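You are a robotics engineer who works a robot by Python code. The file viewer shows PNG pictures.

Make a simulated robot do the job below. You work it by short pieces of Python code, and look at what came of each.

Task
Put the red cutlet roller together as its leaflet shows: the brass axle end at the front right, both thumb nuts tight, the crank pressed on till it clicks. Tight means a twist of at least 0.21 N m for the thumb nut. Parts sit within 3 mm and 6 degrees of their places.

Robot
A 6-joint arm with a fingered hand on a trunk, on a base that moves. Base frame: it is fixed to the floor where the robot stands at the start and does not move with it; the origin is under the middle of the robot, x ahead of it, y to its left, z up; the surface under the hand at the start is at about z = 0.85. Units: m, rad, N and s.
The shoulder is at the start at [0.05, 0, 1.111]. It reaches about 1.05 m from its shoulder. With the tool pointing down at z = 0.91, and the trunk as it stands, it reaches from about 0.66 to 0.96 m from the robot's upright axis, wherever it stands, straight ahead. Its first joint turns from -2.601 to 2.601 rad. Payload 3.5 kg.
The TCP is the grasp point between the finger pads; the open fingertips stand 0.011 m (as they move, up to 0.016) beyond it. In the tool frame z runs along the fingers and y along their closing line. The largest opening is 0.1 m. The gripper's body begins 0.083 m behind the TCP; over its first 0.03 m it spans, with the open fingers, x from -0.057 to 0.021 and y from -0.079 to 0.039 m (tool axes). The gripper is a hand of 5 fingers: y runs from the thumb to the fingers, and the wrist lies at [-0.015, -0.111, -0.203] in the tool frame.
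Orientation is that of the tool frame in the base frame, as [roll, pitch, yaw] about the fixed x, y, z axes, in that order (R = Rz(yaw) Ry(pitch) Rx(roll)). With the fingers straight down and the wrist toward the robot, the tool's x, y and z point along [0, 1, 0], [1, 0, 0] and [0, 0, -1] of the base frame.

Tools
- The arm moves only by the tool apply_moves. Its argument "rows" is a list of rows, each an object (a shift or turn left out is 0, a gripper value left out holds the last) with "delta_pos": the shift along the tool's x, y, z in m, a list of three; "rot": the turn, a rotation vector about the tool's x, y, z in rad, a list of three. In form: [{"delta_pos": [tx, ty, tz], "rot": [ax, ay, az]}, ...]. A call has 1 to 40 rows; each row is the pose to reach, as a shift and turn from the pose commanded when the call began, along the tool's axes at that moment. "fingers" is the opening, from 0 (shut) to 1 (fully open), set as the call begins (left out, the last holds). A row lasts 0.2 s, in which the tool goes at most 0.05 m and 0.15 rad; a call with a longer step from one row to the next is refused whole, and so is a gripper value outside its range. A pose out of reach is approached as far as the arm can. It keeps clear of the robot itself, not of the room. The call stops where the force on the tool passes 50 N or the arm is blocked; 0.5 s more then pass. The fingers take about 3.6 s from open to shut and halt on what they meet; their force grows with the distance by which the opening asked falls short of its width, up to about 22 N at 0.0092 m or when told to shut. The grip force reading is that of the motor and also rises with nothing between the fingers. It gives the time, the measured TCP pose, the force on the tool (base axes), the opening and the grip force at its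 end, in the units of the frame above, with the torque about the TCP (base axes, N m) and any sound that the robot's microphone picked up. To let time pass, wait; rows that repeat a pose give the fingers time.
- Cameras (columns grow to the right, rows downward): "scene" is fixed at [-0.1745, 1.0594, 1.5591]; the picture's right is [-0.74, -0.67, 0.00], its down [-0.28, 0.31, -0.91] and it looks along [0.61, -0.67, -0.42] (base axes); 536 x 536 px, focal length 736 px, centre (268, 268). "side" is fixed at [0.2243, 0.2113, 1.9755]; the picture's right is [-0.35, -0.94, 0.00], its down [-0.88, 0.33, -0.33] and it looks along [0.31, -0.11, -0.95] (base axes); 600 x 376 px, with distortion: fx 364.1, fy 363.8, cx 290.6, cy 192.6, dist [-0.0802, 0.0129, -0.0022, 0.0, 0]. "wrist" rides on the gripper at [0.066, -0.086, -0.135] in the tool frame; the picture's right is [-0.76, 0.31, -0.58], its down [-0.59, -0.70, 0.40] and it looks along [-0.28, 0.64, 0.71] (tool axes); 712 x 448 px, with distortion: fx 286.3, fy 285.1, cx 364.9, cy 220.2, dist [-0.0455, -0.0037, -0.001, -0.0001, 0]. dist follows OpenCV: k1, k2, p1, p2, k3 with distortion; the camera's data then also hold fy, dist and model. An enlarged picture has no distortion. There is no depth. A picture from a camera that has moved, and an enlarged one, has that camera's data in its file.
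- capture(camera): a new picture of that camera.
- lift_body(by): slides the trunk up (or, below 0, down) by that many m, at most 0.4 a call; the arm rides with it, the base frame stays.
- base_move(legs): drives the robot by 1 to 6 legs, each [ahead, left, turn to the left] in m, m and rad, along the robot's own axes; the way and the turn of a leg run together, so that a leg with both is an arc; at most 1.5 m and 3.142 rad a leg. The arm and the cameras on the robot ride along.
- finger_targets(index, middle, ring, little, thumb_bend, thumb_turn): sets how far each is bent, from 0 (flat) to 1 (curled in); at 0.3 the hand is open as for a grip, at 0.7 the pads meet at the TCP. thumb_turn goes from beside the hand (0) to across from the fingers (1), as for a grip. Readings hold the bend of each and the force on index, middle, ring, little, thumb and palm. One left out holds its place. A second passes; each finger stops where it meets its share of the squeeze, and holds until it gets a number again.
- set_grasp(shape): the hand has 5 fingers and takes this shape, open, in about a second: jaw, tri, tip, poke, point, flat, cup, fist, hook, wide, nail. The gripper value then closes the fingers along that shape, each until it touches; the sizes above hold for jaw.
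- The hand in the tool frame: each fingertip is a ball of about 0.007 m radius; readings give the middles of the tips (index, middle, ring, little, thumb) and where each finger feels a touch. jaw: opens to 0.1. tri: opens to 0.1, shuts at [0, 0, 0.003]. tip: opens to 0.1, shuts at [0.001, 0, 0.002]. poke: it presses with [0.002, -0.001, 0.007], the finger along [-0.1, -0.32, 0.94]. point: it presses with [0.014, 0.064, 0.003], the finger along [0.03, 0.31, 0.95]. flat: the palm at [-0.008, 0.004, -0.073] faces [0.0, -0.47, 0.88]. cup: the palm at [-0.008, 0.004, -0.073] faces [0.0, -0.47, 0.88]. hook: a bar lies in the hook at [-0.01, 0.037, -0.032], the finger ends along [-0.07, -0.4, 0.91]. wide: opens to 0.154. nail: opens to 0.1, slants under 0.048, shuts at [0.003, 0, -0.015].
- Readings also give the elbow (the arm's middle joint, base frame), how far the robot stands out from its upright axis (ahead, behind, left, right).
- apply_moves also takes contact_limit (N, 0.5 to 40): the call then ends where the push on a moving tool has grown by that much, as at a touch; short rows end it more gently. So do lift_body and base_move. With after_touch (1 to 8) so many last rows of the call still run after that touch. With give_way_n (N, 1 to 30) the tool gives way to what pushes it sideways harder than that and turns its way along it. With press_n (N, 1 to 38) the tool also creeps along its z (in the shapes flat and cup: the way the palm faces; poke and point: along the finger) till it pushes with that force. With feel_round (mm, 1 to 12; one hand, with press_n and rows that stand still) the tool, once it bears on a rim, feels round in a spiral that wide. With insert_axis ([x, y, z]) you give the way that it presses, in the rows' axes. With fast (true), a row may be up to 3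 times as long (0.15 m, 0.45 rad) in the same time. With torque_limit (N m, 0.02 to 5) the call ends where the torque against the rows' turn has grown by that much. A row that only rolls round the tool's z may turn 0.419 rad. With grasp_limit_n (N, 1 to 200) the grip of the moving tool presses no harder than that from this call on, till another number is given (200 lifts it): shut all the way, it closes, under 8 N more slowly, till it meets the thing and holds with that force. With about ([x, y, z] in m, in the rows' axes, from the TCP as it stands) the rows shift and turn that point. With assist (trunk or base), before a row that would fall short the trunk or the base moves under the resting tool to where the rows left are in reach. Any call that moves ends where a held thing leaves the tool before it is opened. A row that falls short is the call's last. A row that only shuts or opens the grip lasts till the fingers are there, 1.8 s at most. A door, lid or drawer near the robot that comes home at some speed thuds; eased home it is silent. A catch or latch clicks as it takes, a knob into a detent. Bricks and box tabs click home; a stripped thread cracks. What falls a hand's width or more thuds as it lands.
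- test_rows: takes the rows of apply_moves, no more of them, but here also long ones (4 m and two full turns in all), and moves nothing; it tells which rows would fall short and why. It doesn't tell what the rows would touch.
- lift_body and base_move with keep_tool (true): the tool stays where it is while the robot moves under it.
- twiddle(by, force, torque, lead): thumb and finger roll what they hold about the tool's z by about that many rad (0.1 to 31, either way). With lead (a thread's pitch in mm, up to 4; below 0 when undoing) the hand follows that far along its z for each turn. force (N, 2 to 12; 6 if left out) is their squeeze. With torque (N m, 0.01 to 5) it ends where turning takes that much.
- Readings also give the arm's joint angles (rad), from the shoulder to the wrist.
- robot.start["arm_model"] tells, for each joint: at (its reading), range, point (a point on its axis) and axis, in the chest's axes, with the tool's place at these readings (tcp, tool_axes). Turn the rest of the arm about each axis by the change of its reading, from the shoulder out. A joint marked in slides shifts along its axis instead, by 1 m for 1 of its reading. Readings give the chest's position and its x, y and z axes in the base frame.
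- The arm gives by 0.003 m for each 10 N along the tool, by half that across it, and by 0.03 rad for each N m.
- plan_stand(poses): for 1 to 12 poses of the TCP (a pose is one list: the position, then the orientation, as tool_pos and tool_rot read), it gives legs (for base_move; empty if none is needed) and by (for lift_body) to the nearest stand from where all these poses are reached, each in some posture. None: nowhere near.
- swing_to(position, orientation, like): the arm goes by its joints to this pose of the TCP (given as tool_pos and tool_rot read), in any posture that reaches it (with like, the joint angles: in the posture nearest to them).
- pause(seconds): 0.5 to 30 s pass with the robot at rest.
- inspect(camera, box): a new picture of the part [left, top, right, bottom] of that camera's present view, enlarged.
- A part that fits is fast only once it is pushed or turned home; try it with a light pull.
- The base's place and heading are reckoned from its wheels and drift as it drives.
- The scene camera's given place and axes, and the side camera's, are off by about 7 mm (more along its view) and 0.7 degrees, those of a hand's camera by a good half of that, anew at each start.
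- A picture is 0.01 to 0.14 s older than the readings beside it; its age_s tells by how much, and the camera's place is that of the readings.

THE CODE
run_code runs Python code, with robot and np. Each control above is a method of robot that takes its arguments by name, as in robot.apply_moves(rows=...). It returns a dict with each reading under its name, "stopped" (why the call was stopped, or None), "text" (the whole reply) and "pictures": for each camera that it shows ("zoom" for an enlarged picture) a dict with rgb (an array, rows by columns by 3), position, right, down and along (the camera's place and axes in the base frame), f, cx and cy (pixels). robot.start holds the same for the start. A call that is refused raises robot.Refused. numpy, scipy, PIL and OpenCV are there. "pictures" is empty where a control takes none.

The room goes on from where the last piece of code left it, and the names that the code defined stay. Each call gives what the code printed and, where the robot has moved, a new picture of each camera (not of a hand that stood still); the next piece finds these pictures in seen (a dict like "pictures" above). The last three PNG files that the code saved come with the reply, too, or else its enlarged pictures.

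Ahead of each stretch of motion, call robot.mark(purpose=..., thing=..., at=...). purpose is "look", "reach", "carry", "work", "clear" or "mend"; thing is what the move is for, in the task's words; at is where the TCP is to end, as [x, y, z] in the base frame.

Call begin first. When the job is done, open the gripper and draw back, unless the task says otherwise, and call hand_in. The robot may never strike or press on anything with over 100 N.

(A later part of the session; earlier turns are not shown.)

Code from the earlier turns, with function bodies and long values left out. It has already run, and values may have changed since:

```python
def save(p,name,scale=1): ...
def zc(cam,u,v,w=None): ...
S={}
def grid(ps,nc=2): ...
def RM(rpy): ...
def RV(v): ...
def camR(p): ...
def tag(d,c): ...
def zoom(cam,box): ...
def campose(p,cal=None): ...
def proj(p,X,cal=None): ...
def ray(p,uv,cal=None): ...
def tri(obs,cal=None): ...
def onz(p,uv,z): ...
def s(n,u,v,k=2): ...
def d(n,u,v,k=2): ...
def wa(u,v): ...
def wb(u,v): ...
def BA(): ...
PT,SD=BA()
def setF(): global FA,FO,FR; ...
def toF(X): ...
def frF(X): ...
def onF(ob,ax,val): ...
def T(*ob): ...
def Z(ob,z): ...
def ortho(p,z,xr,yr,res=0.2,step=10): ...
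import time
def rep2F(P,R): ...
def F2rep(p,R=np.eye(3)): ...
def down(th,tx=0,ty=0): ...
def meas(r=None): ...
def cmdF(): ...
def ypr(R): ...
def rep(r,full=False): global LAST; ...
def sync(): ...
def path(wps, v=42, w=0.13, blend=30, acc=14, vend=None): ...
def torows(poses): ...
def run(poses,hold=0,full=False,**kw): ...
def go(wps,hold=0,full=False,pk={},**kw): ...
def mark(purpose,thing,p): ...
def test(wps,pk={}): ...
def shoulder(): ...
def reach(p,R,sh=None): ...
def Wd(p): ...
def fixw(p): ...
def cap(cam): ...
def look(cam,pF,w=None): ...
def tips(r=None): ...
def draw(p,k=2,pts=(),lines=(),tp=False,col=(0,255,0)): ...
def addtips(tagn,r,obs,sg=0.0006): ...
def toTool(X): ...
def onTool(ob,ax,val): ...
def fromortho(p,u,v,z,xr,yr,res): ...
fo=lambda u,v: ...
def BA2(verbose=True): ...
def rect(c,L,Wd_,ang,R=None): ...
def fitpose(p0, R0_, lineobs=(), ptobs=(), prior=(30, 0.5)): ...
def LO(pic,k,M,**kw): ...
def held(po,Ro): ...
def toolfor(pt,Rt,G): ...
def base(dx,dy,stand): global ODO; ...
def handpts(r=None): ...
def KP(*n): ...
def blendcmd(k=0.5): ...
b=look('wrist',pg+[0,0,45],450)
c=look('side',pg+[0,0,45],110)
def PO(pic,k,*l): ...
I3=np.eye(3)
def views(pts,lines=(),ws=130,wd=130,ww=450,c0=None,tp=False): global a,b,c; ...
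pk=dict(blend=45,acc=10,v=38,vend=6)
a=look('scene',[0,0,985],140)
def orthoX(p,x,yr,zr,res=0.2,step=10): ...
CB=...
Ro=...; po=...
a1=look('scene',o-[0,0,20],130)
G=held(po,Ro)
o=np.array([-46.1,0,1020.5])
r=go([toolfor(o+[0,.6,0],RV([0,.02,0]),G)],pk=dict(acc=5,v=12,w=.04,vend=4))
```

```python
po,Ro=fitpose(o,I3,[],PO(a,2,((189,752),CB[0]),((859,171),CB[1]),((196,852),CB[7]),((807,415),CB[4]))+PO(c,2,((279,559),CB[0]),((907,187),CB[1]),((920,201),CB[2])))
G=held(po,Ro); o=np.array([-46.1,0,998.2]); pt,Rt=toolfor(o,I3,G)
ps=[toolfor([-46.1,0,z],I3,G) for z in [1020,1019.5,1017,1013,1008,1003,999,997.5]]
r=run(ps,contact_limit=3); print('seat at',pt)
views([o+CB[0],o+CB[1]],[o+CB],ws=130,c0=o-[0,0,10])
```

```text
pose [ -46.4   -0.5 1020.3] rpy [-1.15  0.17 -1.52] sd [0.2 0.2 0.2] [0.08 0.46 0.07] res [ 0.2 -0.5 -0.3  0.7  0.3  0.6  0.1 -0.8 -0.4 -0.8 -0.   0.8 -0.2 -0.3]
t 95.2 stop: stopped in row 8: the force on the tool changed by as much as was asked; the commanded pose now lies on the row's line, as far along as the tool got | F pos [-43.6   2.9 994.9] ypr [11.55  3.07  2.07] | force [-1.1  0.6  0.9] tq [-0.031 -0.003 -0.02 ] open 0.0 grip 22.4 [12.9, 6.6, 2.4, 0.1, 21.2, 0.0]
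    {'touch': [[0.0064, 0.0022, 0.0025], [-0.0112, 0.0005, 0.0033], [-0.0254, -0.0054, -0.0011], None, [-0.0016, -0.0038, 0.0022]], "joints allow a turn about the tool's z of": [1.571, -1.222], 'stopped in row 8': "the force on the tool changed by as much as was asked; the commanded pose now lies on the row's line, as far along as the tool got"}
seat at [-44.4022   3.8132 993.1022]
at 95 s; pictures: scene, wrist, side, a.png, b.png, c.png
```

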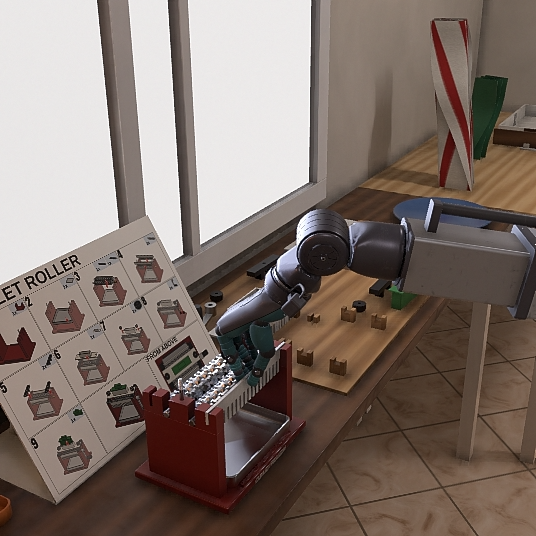

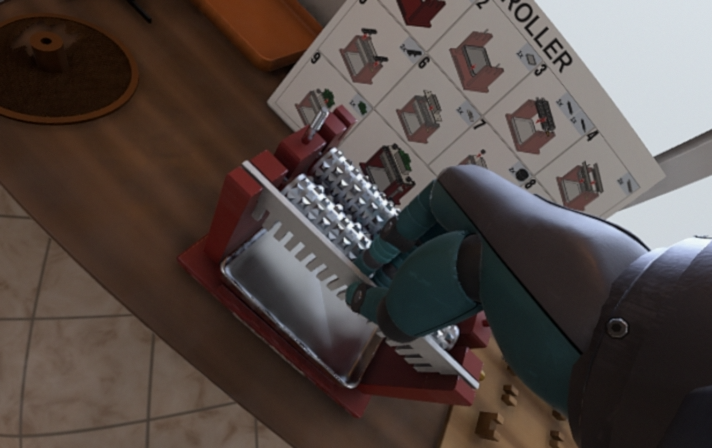

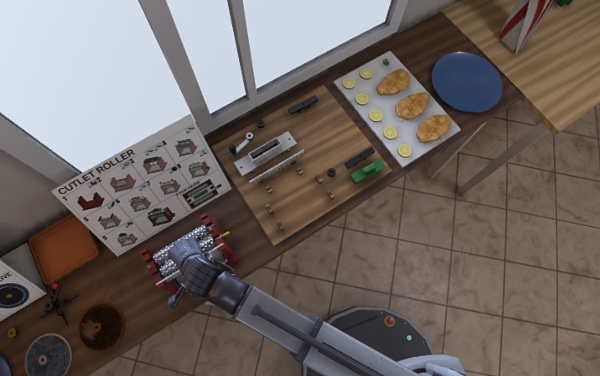

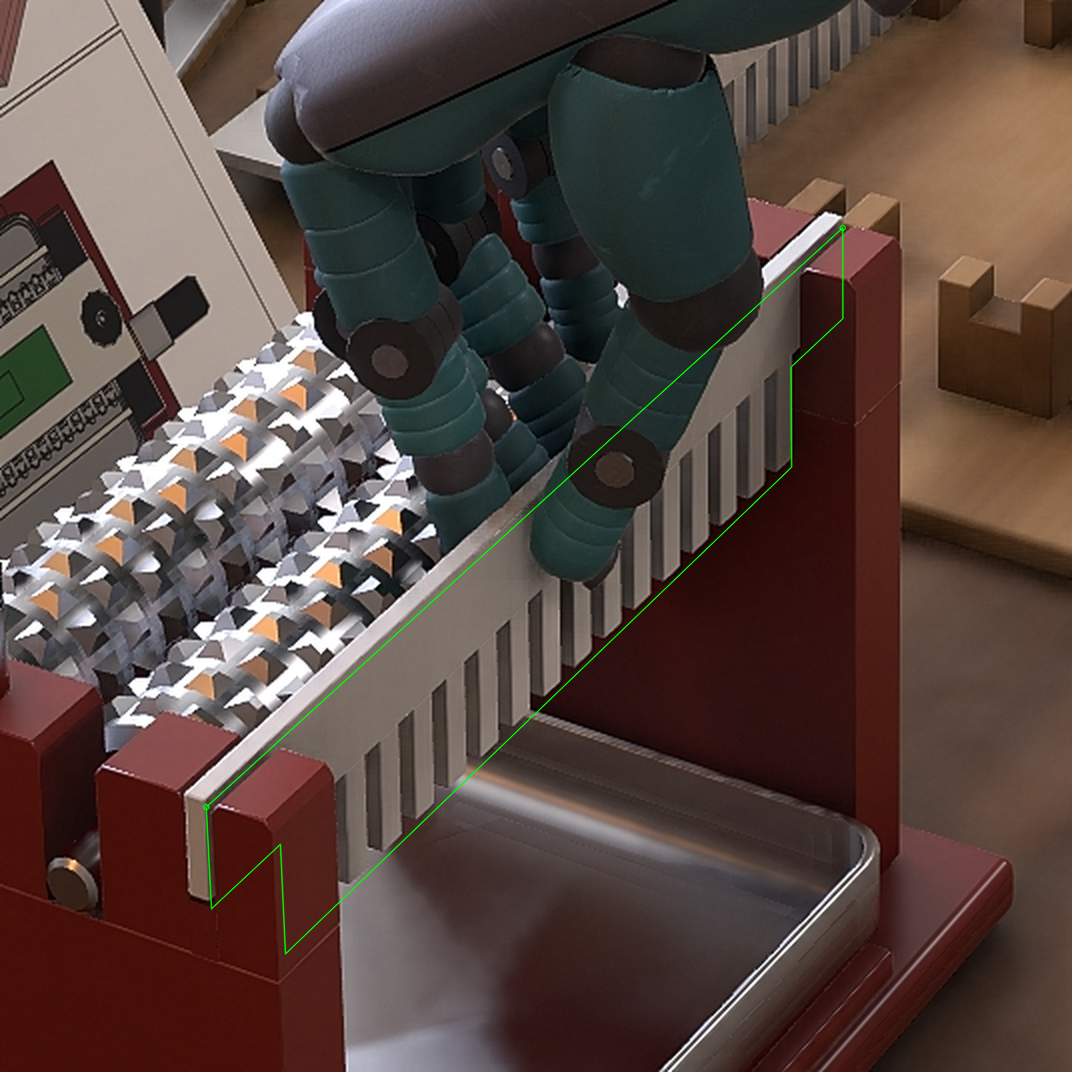

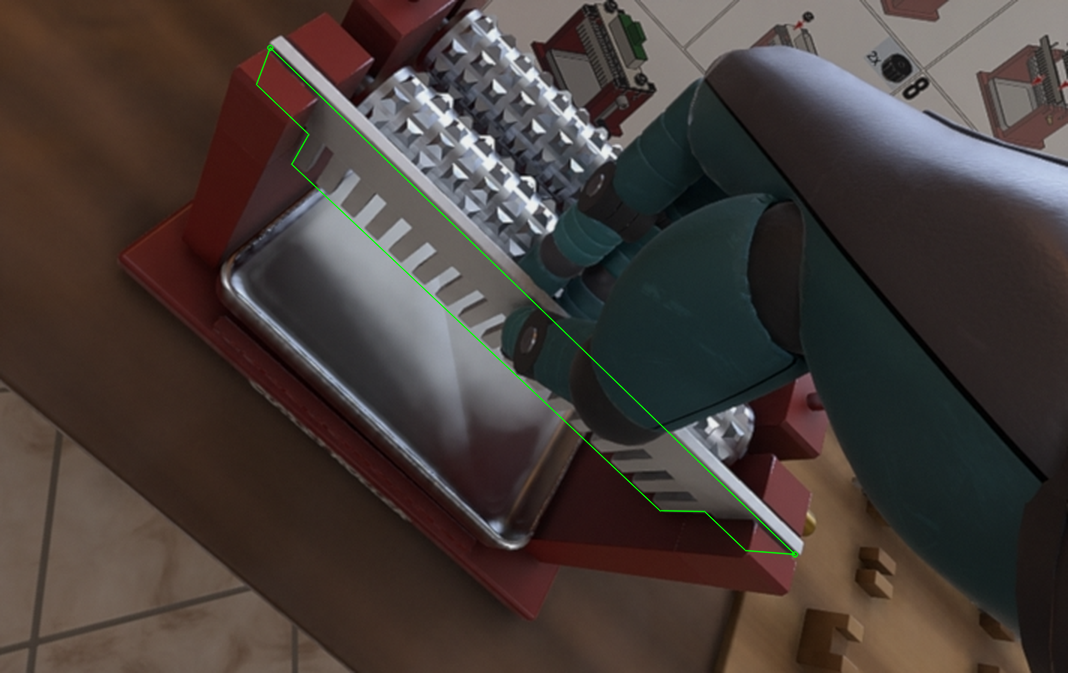

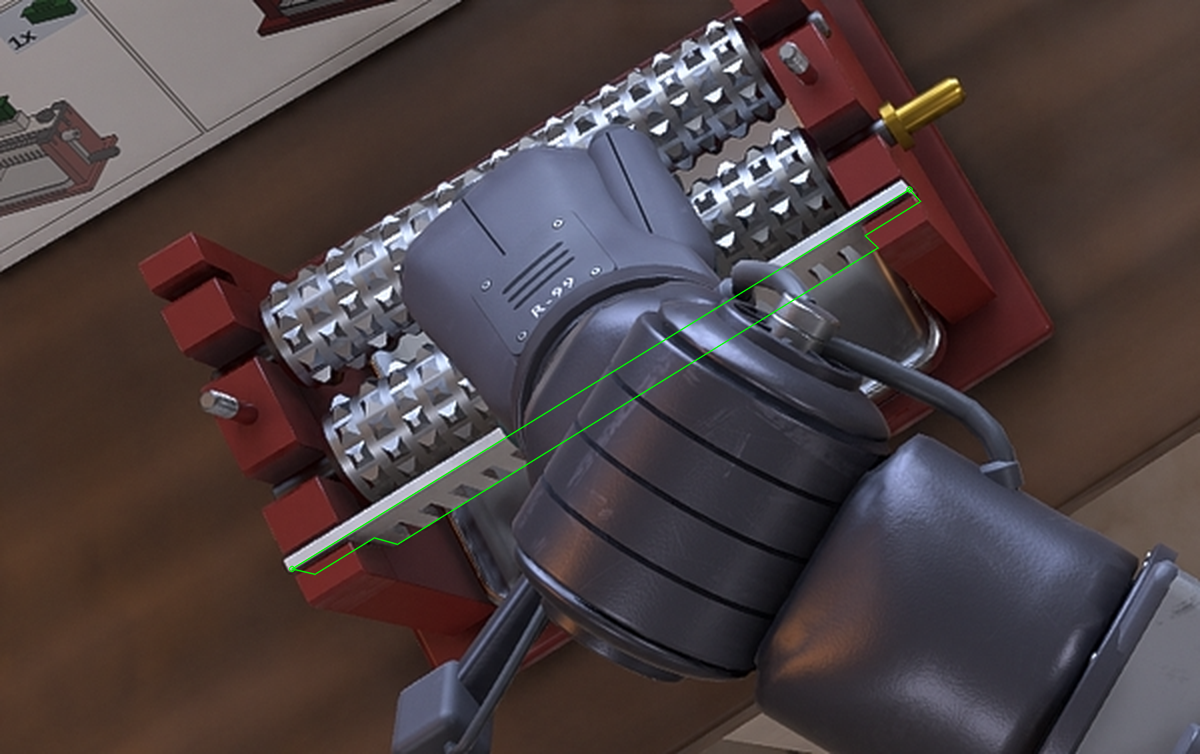

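```python
p,R=cmdF(); mark('clear','front comb',p+[0,0,70])
r=run([(p+[dx,0,dz],R) for dx,dz in [(0,0.2),(0,0.4),(-.5,1),(-1,3),(-1,8),(-1,18)]],fingers=17/154)
assert max(r['finger forces'])<2
pg=np.array([112,-368,894]); mark('reach','back comb',pg)
r=go([(p+[0,0,72],down(8)),([50,-200,1066],down(3)),(pg+[0,0,90],down(0)),(pg,None)],pk=dict(blend=45,vend=7)); blendcmd(0.5); print(r['fingertips'])
assert not r['stopped'] and max(r['finger forces'])<2
r=run([cmdF()],fingers=0,grasp_limit_n=10); print(r['fingertips'])
if r['grasp_force']>5:
    mark('carry','back comb',[48,2,1000])
    r=go([(pg+[0,0,60],None)],pk=dict(acc=8,vend=14)); print(r['fingertips'])
o=np.array([110,-370.2,958]); views([o+CB[0],o+CB[1]],[o+CB],ws=110,wd=110)
```

```text
t 97.9 stop: None | F pos [ -45.3    3.6 1013.7] ypr [11.55  3.07  2.07] | force [-1.1 -0.4  0.4] tq [-0.015  0.024 -0.03 ] open 0.0183 grip 0.0 [0.1, 0.1, 0.0, 0.0, 0.0, 0.0]
    {"joints allow a turn about the tool's z of": [1.571, -1.222]}
t 102.0 stop: None | F pos [ 110.1 -368.6  893.6] ypr [ 0.04  0.03 -0.23] | force [-0.7  0.9 -0.1] tq [ 0.018  0.037 -0.01 ] open 0.017 grip 0.1 [0.0, 0.1, 0.0, 0.1, 0.0, 0.0]
    {"joints allow a turn about the tool's z of": [1.92, -1.571]}
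[[0.0065, 0.0153, 0.004], [-0.0113, 0.0164, 0.0029], [-0.027, 0.0157, -0.0003], [-0.0431, 0.0194, -0.0112], [0.0001, -0.0174, 0.0027]]
t 103.7 stop: None | F pos [ 110.1 -368.5  893.7] ypr [ 0.21  0.09 -0.29] | force [ 0.1 -0.   0.3] tq [-0.02   0.004  0.09 ] open 0.0002 grip 10.3 [3.4, 3.0, 2.5, 0.1, 8.8, 0.1]
    {'mean force': [0.23, 0.05, 0.31], 'touch': [[0.0063, 0.0015, 0.002], [-0.0111, -0.0002, 0.0041], [-0.0271, 0.0, 0.0009], None, [0.0002, -0.0033, 0.003]], "joints allow a turn about the tool's z of": [1.92, -1.571]}
[[0.0051, 0.0056, 0.0023], [-0.0113, 0.0065, 0.0035], [-0.0268, 0.0053, 0.001], [-0.0432, 0.0024, -0.0131], [-0.0003, -0.0092, 0.0027]]
t 105.4 stop: None | F pos [ 111.9 -368.6  955.9] ypr [ 0.04  0.09 -0.23] | force [-0.4 -0.5 -1. ] tq [ 0.009 -0.053  0.   ] open 0.0043 grip 9.7 [5.5, 2.5, 0.8, 0.0, 9.0, 0.0]
    {'touch': [[0.0073, 0.0014, 0.0025], [-0.0107, 0.0007, 0.0038], [-0.0269, -0.0017, 0.0002], None, [-0.0001, -0.0031, 0.0029]], "joints allow a turn about the tool's z of": [1.92, -1.222]}
[[0.0066, 0.0064, 0.0025], [-0.0107, 0.005, 0.0038], [-0.0282, 0.0037, 0.0005], [-0.0432, 0.0024, -0.0131], [0.001, -0.0076, 0.0014]]
at 105 s; pictures: scene, wrist, side, a.png, b.png, c.png
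```

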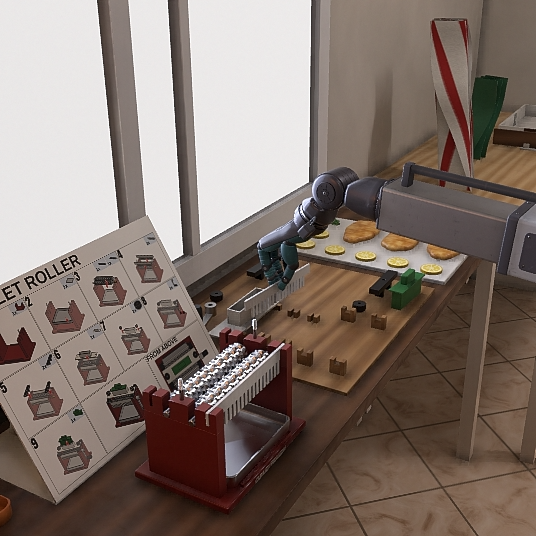

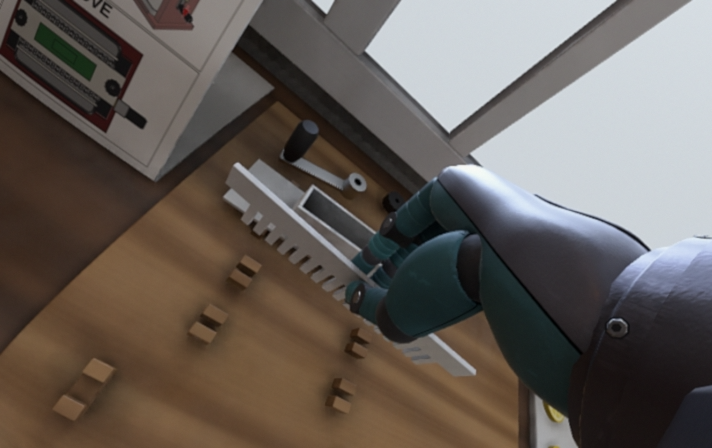

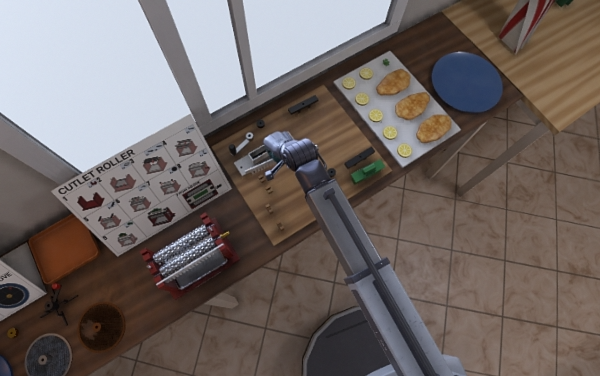

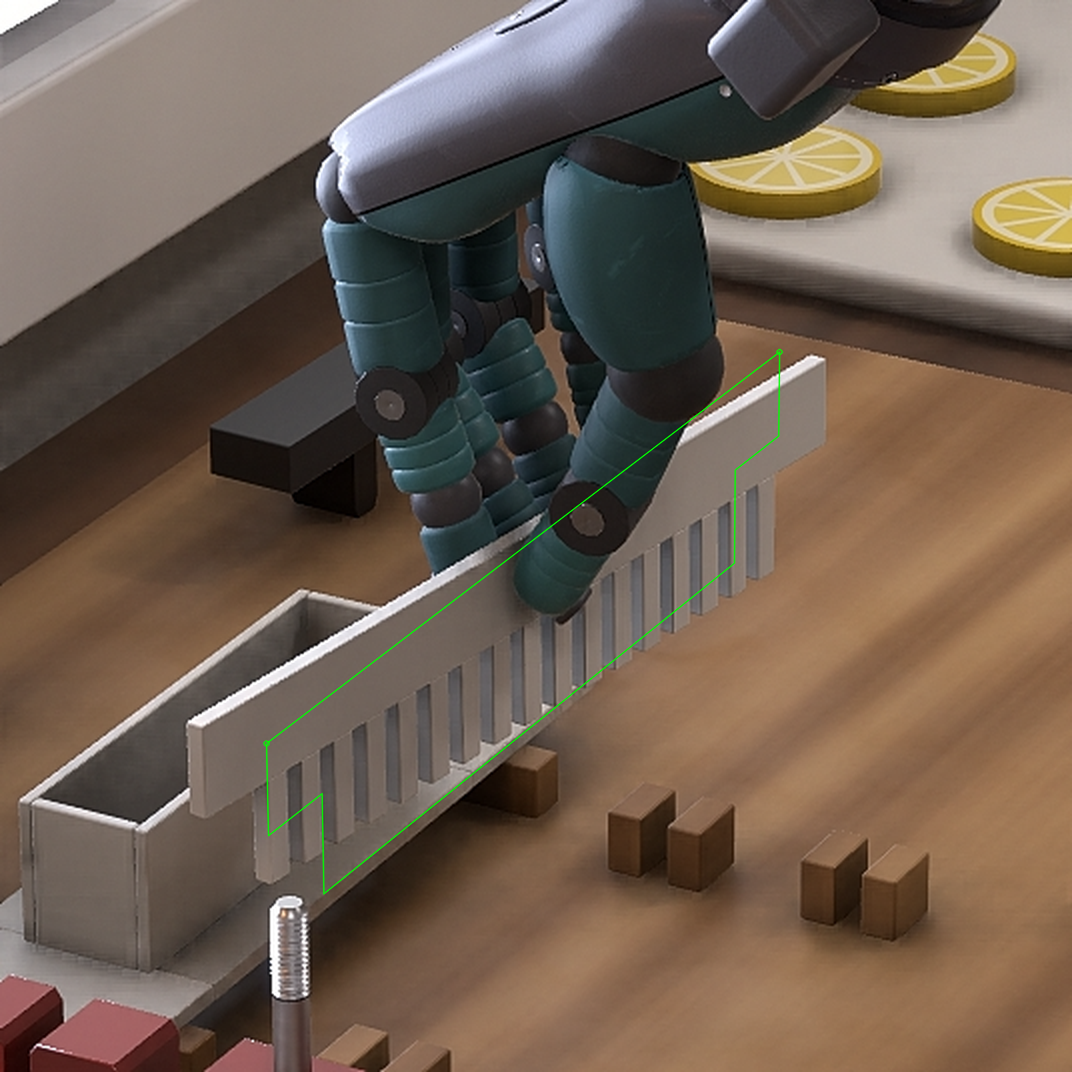

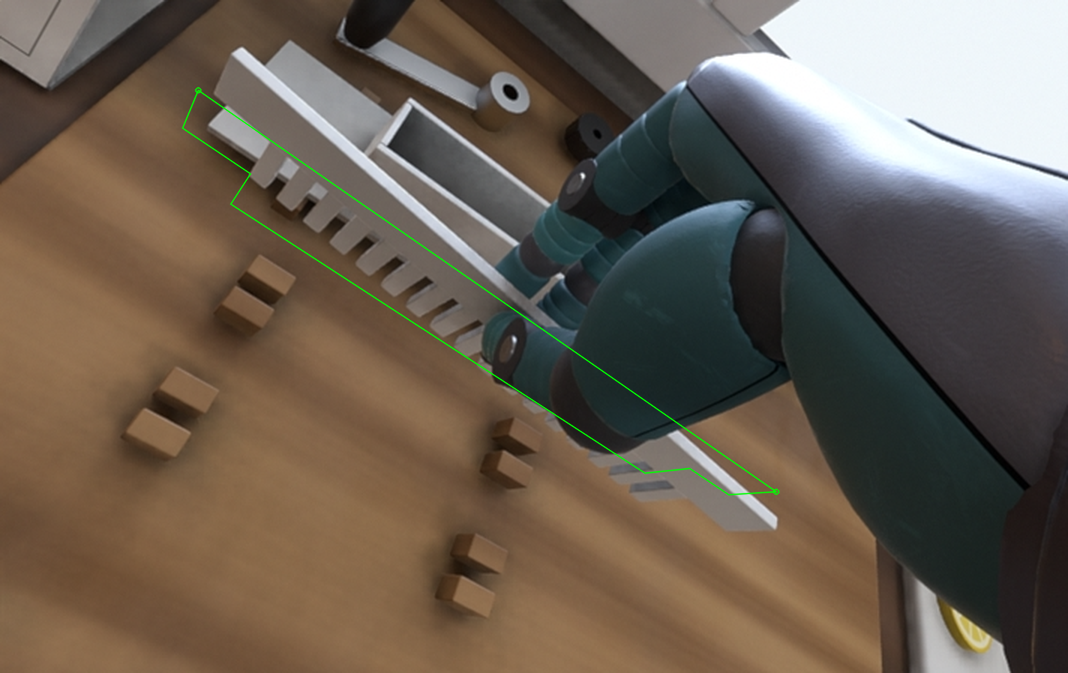

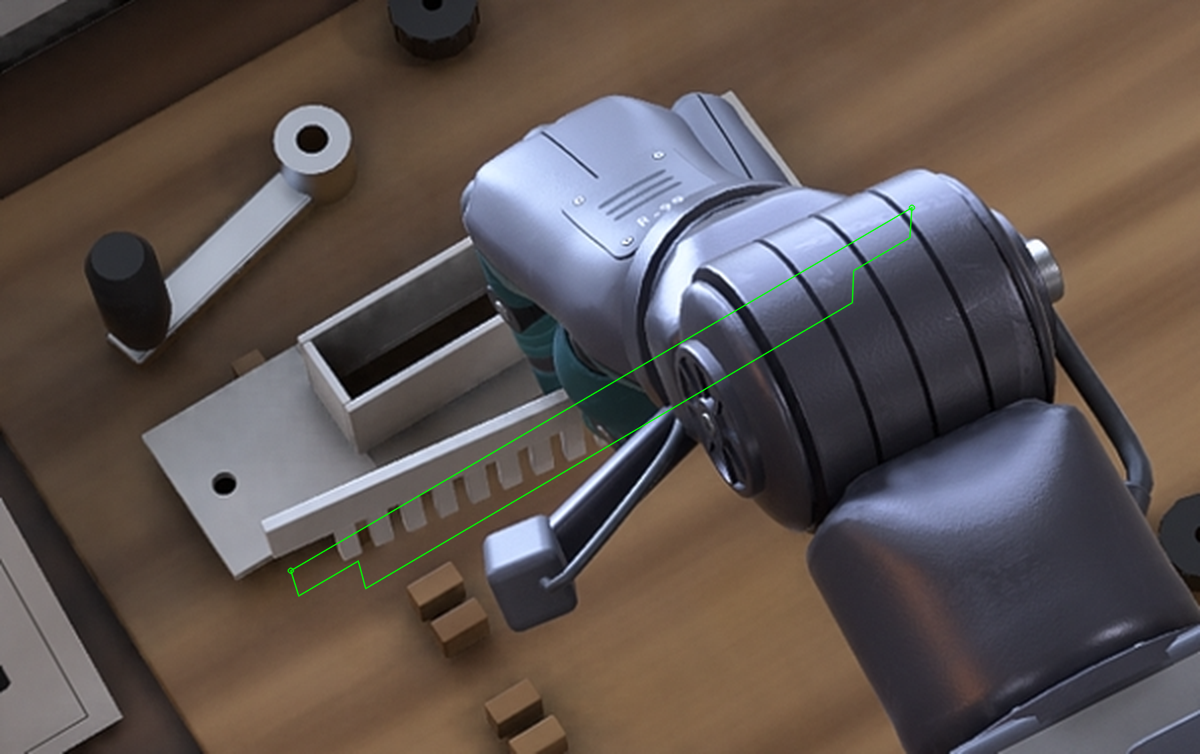

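```python
po,Ro=fitpose(o,I3,[],PO(a,2,((202,730),CB[0]),((825,358),CB[1]),((825,443),CB[2]),((206,818),CB[7]),((274,882),CB[5]),((774,571),CB[4]))+PO(c,2,((265,531),CB[0]),((275,558),CB[7]))+PO(b,1.5,((231,53),CB[0]),((776,528),CB[1])))
blendcmd(0.5); G=held(po,Ro); o=np.array([46.1,0,1045])
wp=[toolfor([95,-335,1085],RV([0,0,-.08]),G),toolfor([46.1,0,1088],I3,G),toolfor(o,I3,G)]
r=go(wp,pk=pk); blendcmd(0.5); print(r['fingertips'])
views([o+CB[0],o+CB[1]],[o+CB],ws=140,c0=o-[0,0,25])
```

```text
pose [ 111.4 -369.6  958.6] rpy [-0.44  1.08 -7.05] sd [0.2 0.3 0.2] [0.08 0.44 0.08] res [-0.3 -0.9 -0.   0.5  0.3  0.3 -0.1  1.2  0.3 -0.5 -0.3 -0.8  0.1  0.3 -0.2  0.1  0.6  0.5 -0.2 -0.2]
t 110.0 stop: None | F pos [  46.6    2.1 1040.9] ypr [ 6.73 -0.72  0.46] | force [-0.1 -0.9 -0.1] tq [ 0.027 -0.016  0.01 ] open 0.0 grip 10.2 [5.5, 2.5, 0.9, 0.1, 8.8, 0.1]
    {'touch': [[0.0069, 0.0018, 0.0023], [-0.01, -0.0003, 0.0033], [-0.0273, -0.002, 0.0002], None, [-0.0002, -0.0026, 0.0036]], "joints allow a turn about the tool's z of": [1.396, -1.396]}
[[0.0054, 0.0055, 0.0021], [-0.0098, 0.005, 0.0043], [-0.028, 0.0032, -0.0003], [-0.0432, 0.0024, -0.0131], [-0.0001, -0.0083, 0.0031]]
at 110 s; pictures: scene, wrist, side, a.png, b.png, c.png
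```

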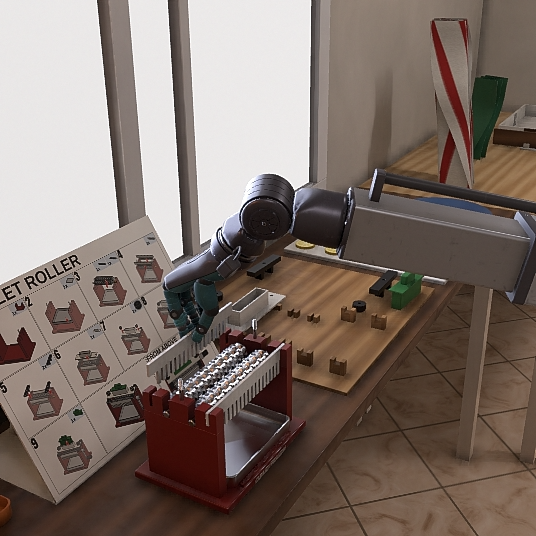

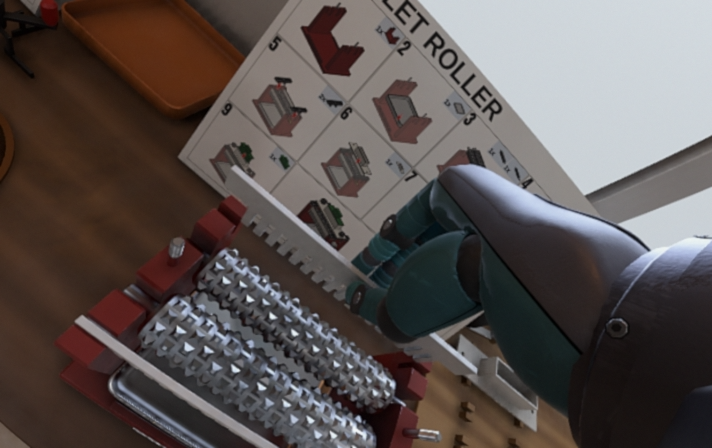

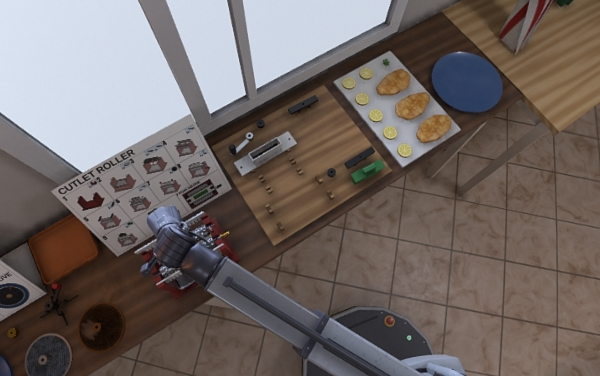

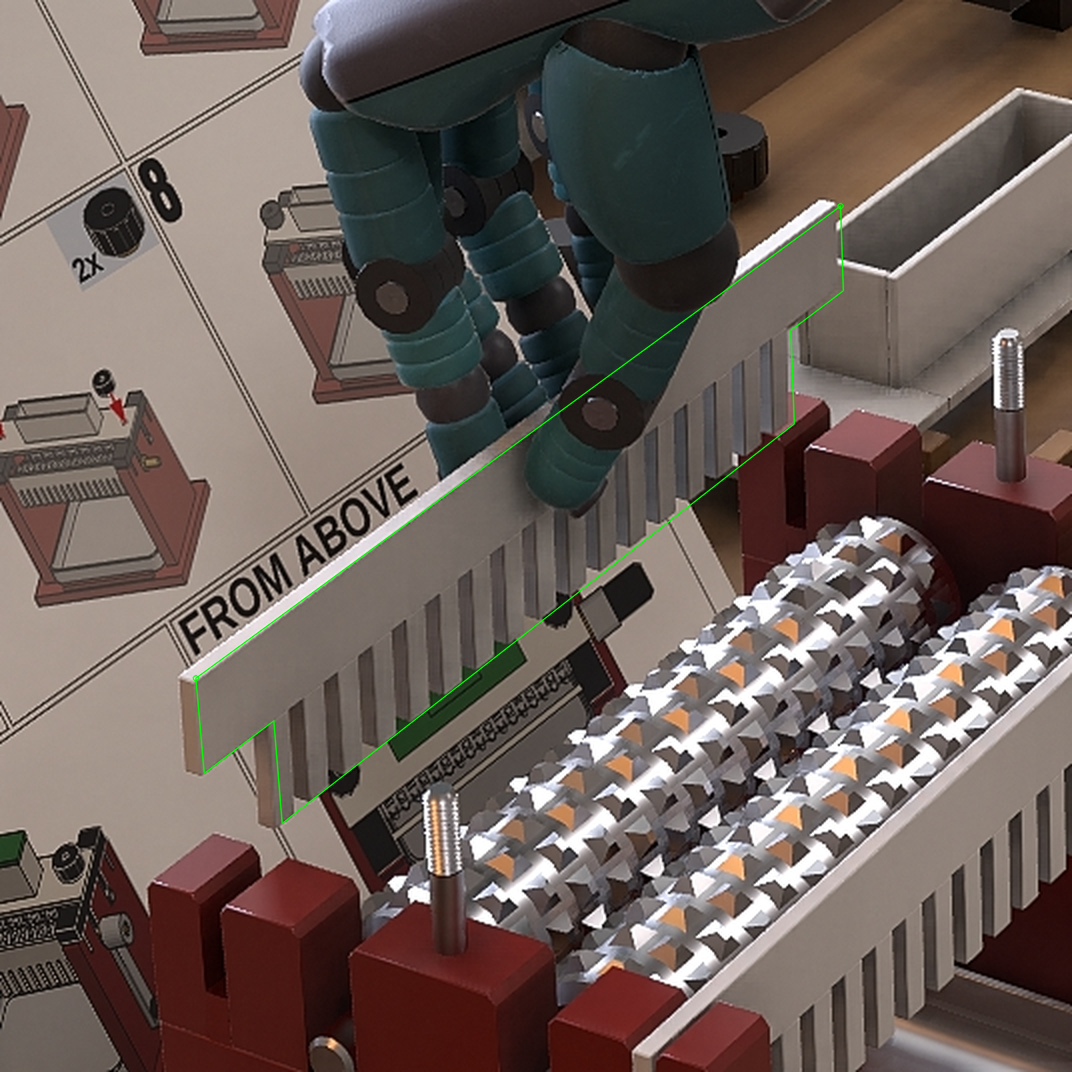

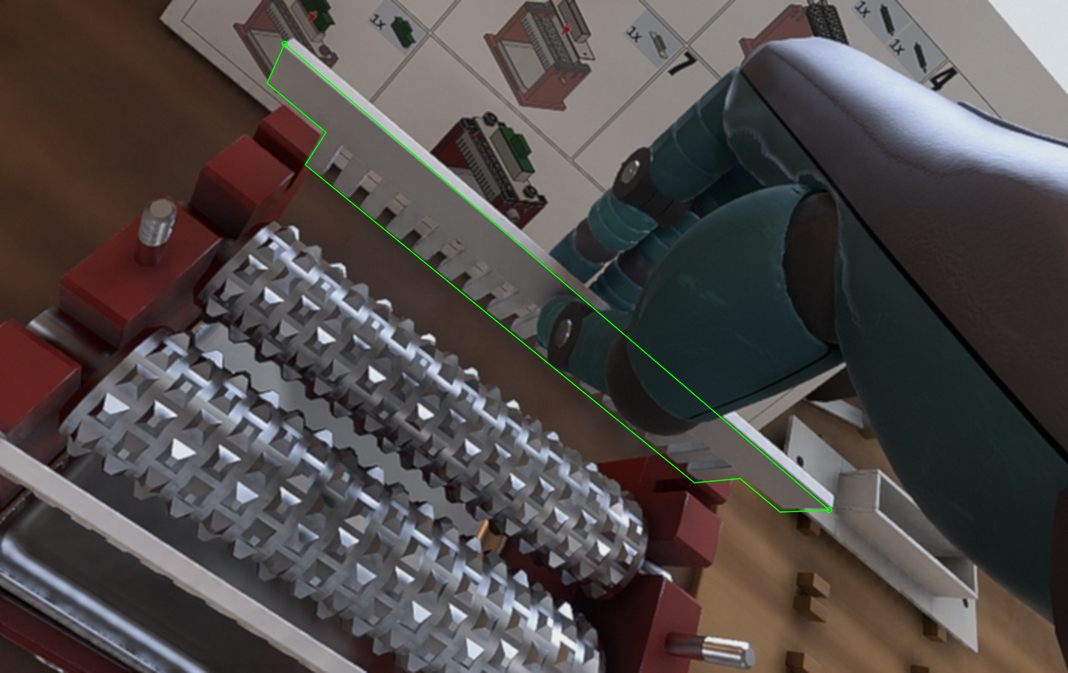

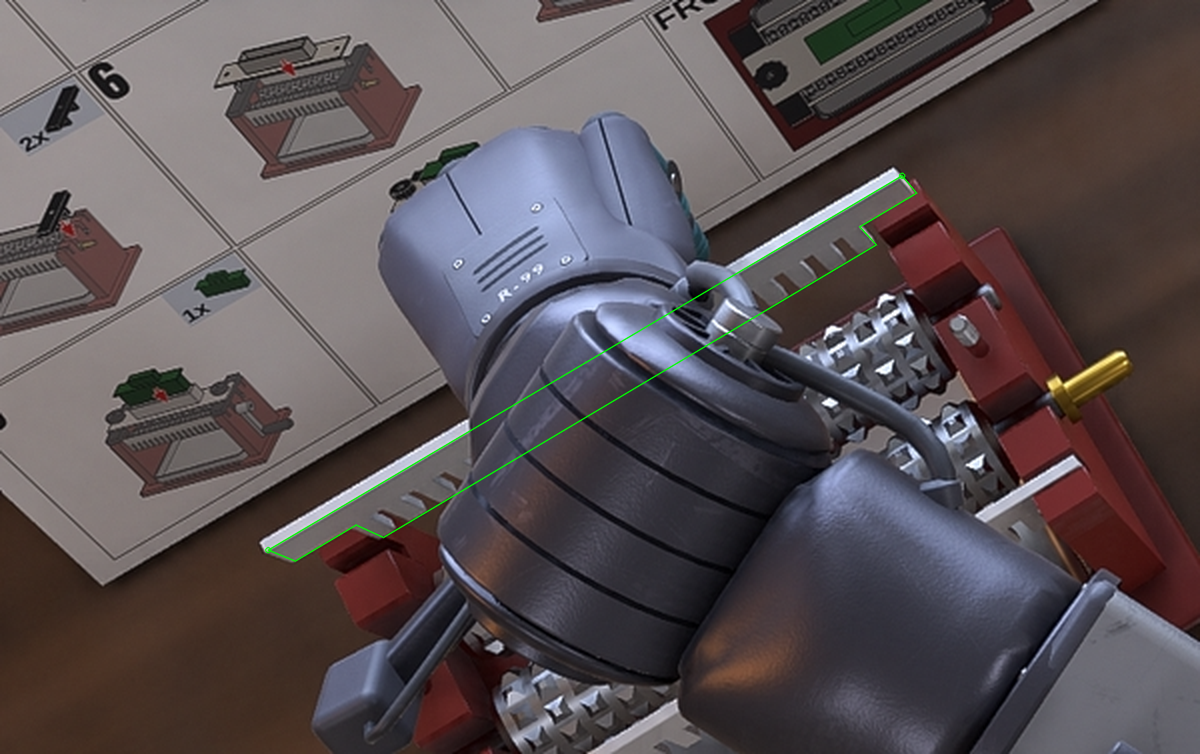

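```python
G=held(o+[0.2,0.7,0.2],I3); o=np.array([46.1,0,998.2]); pt,Rt=toolfor(o,I3,G)
r=go([toolfor([46.1,0,1040],I3,G),toolfor([46.1,0,1004],I3,G)],pk=dict(acc=5,v=5,blend=1),contact_limit=2.5); print('seat at',pt)
views([o+CB[0],o+CB[1]],[o+CB],ws=130,c0=o-[0,0,0])
```

```text
t 112.3 stop: None | F pos [  46.2    0.4 1000.8] ypr [ 6.73 -0.72  0.46] | force [ 0.9  0.8 -0.2] tq [-0.002 -0.01  -0.04 ] open 0.0 grip 10.6 [5.7, 2.4, 0.8, 0.0, 9.0, 0.0]
    {'touch': [[0.0073, 0.0022, 0.0017], [-0.0099, 0.0005, 0.004], [-0.0263, -0.0014, -0.001], None, [-0.0003, -0.0033, 0.0036]], "joints allow a turn about the tool's z of": [1.571, -1.396]}
seat at [ 46.3665   1.0604 994.1587]
at 112 s; pictures: scene, wrist, side, a.png, b.png, c.png
```

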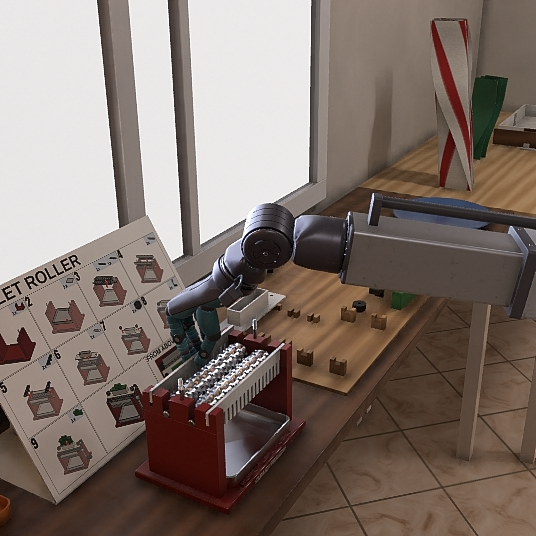

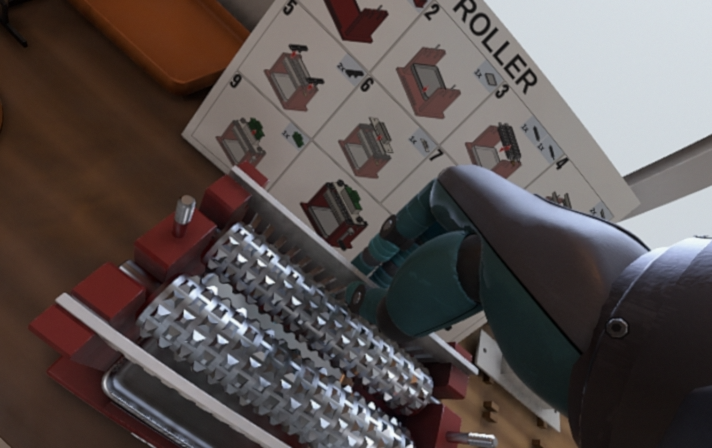

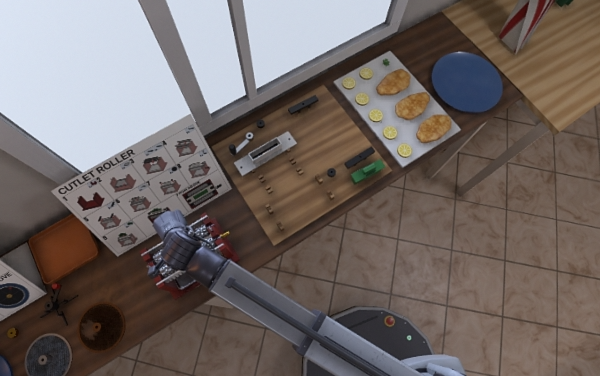

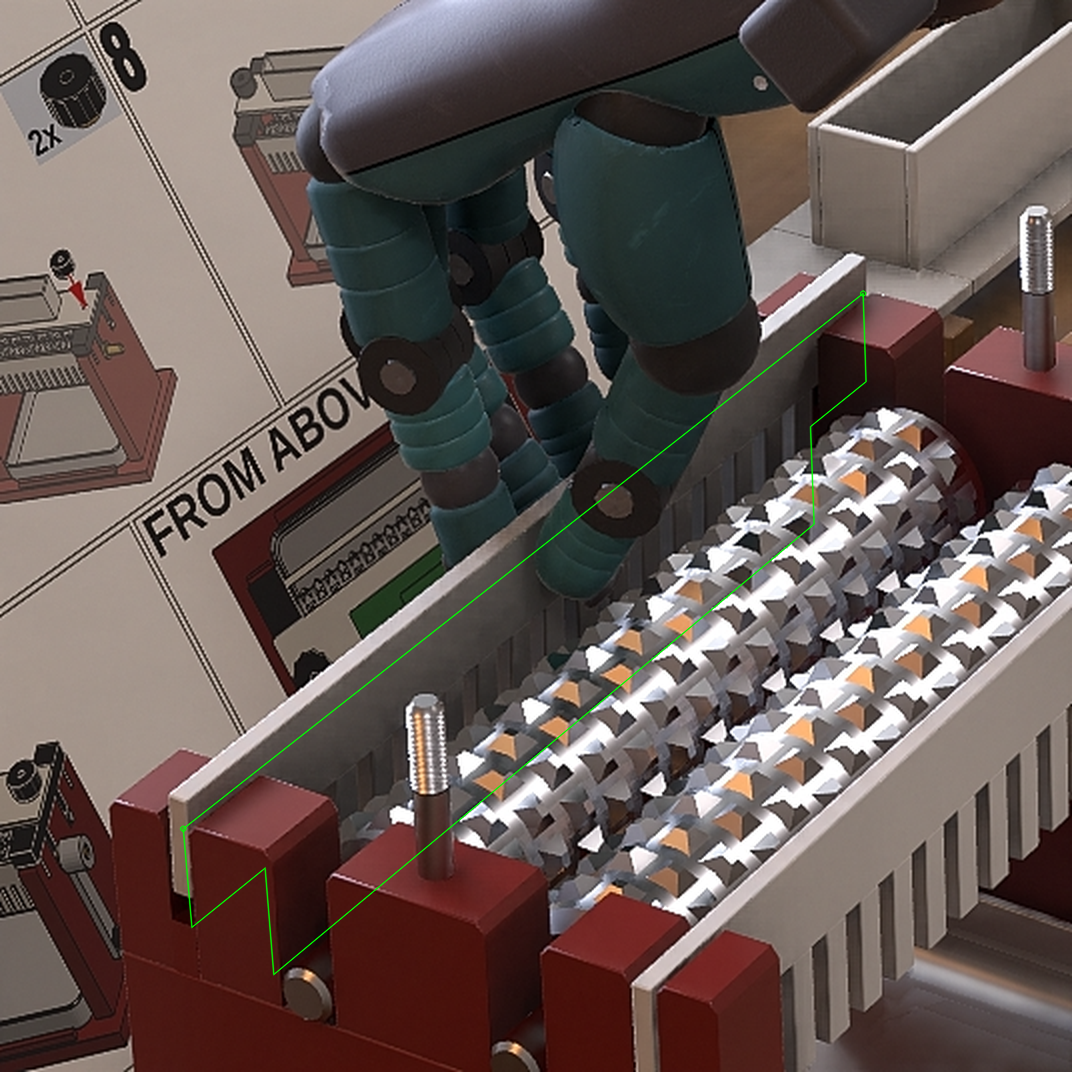

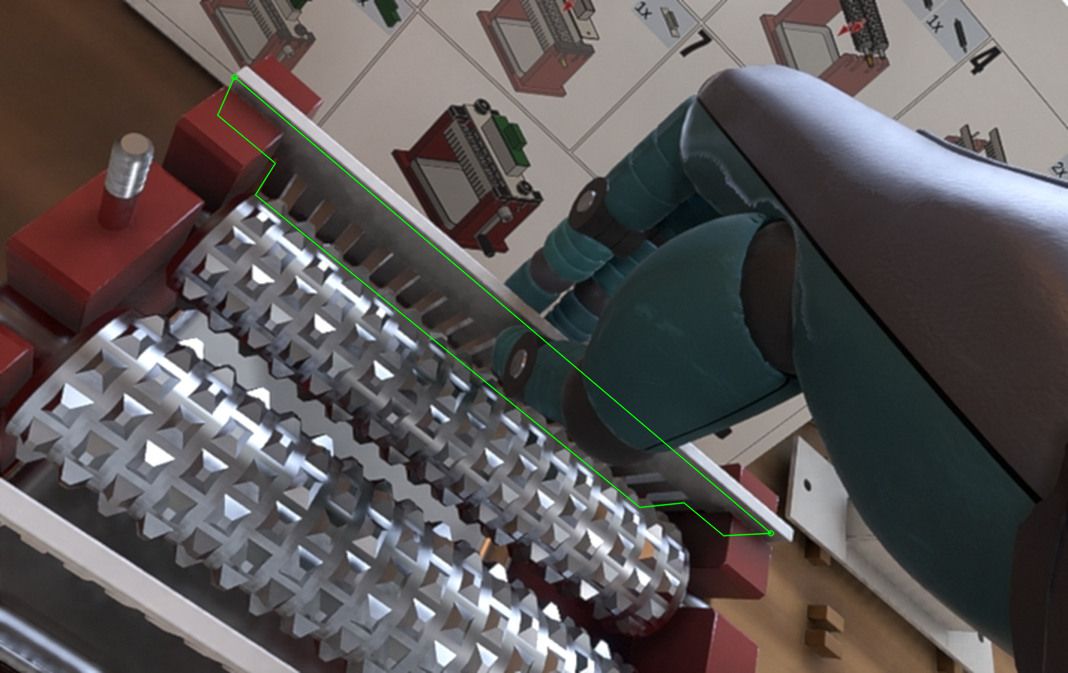

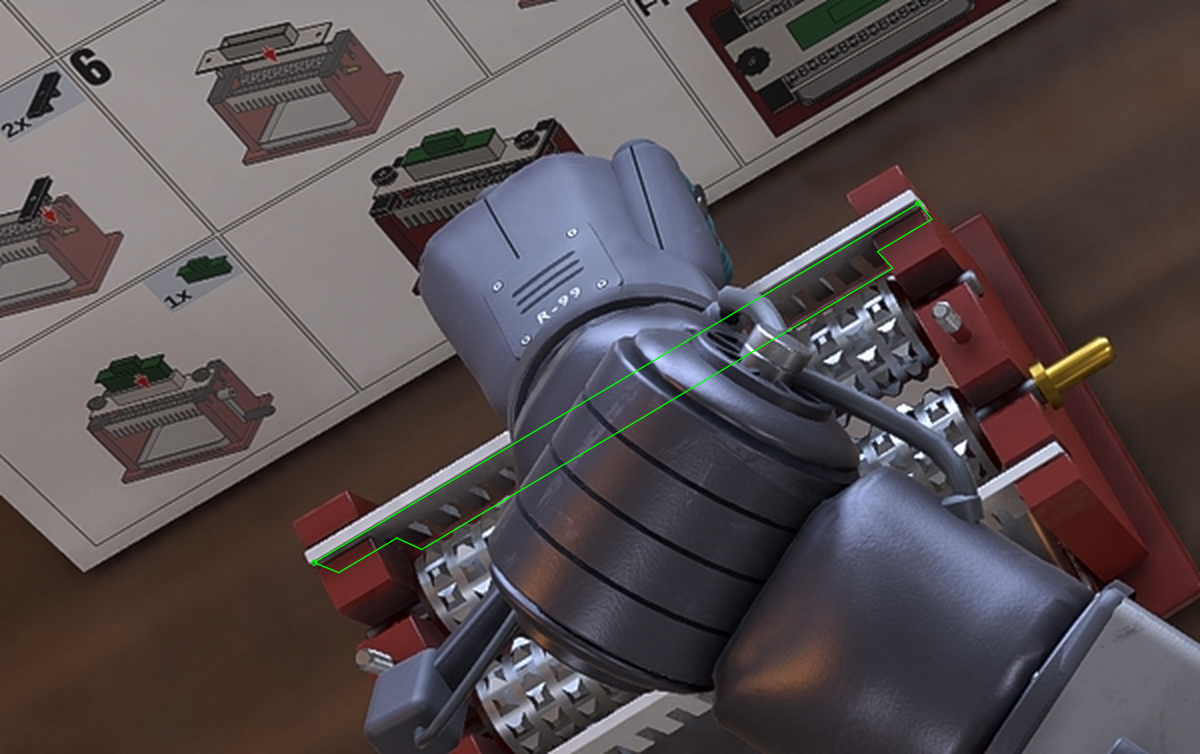

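```python
blendcmd(0.5); p,R=cmdF(); mark('clear','back comb',p+[0,0,65])
r=run([(p+[dx,0,dz],R) for dx,dz in [(0,0),(0,0.5),(.5,2),(1,5),(1,12),(1,24),(1,40)]],fingers=18/154)
a=look('scene',[0,0,995],140); CBa=[np.array([x,0,998.2])+CB for x in (-46.1,46.1)]; save(draw(a,2,lines=CBa),'a.png')
print({n:np.round(toF(PT[n])*1000,1) for n in PT if n.startswith('cap')})
S['capN']=look('scene',[-8,-619,875],70)
save(orthoX(S['capN'],-16.5,(-690,-550),(845,900),0.15),'b.png')
c=look('side',[-8,-619,880],100); save(draw(c,2,KP('capN','capNbr','capNfl','nutN')),'c.png')
```

```text
t 115.2 stop: None | F pos [  47.8    0.9 1041.3] ypr [ 6.74 -0.95  0.29] | force [0.4 0.2 0.4] tq [ 0.014  0.017 -0.03 ] open 0.0169 grip 0.1 [0.1, 0.0, 0.0, 0.0, 0.1, 0.0]
    {"joints allow a turn about the tool's z of": [1.396, -1.396]}
{'capF': array([ 263.3, -573.9,  888. ]), 'capFbl': array([ 275.9, -518.7,  887.9]), 'capFbr': array([ 271.6, -629.5,  888. ]), 'capN': array([  -8.4, -619.4,  888.1]), 'capNbr': array([   2.2, -675.1,  888. ]), 'capNfr': array([ -19. , -675.4,  888. ]), 'capNfl': array([ -19.4, -563.5,  887.9]), 'capNbl': array([   2.1, -563.3,  887.8])}
at 115 s; pictures: scene, wrist, side, a.png, b.png, c.png
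```

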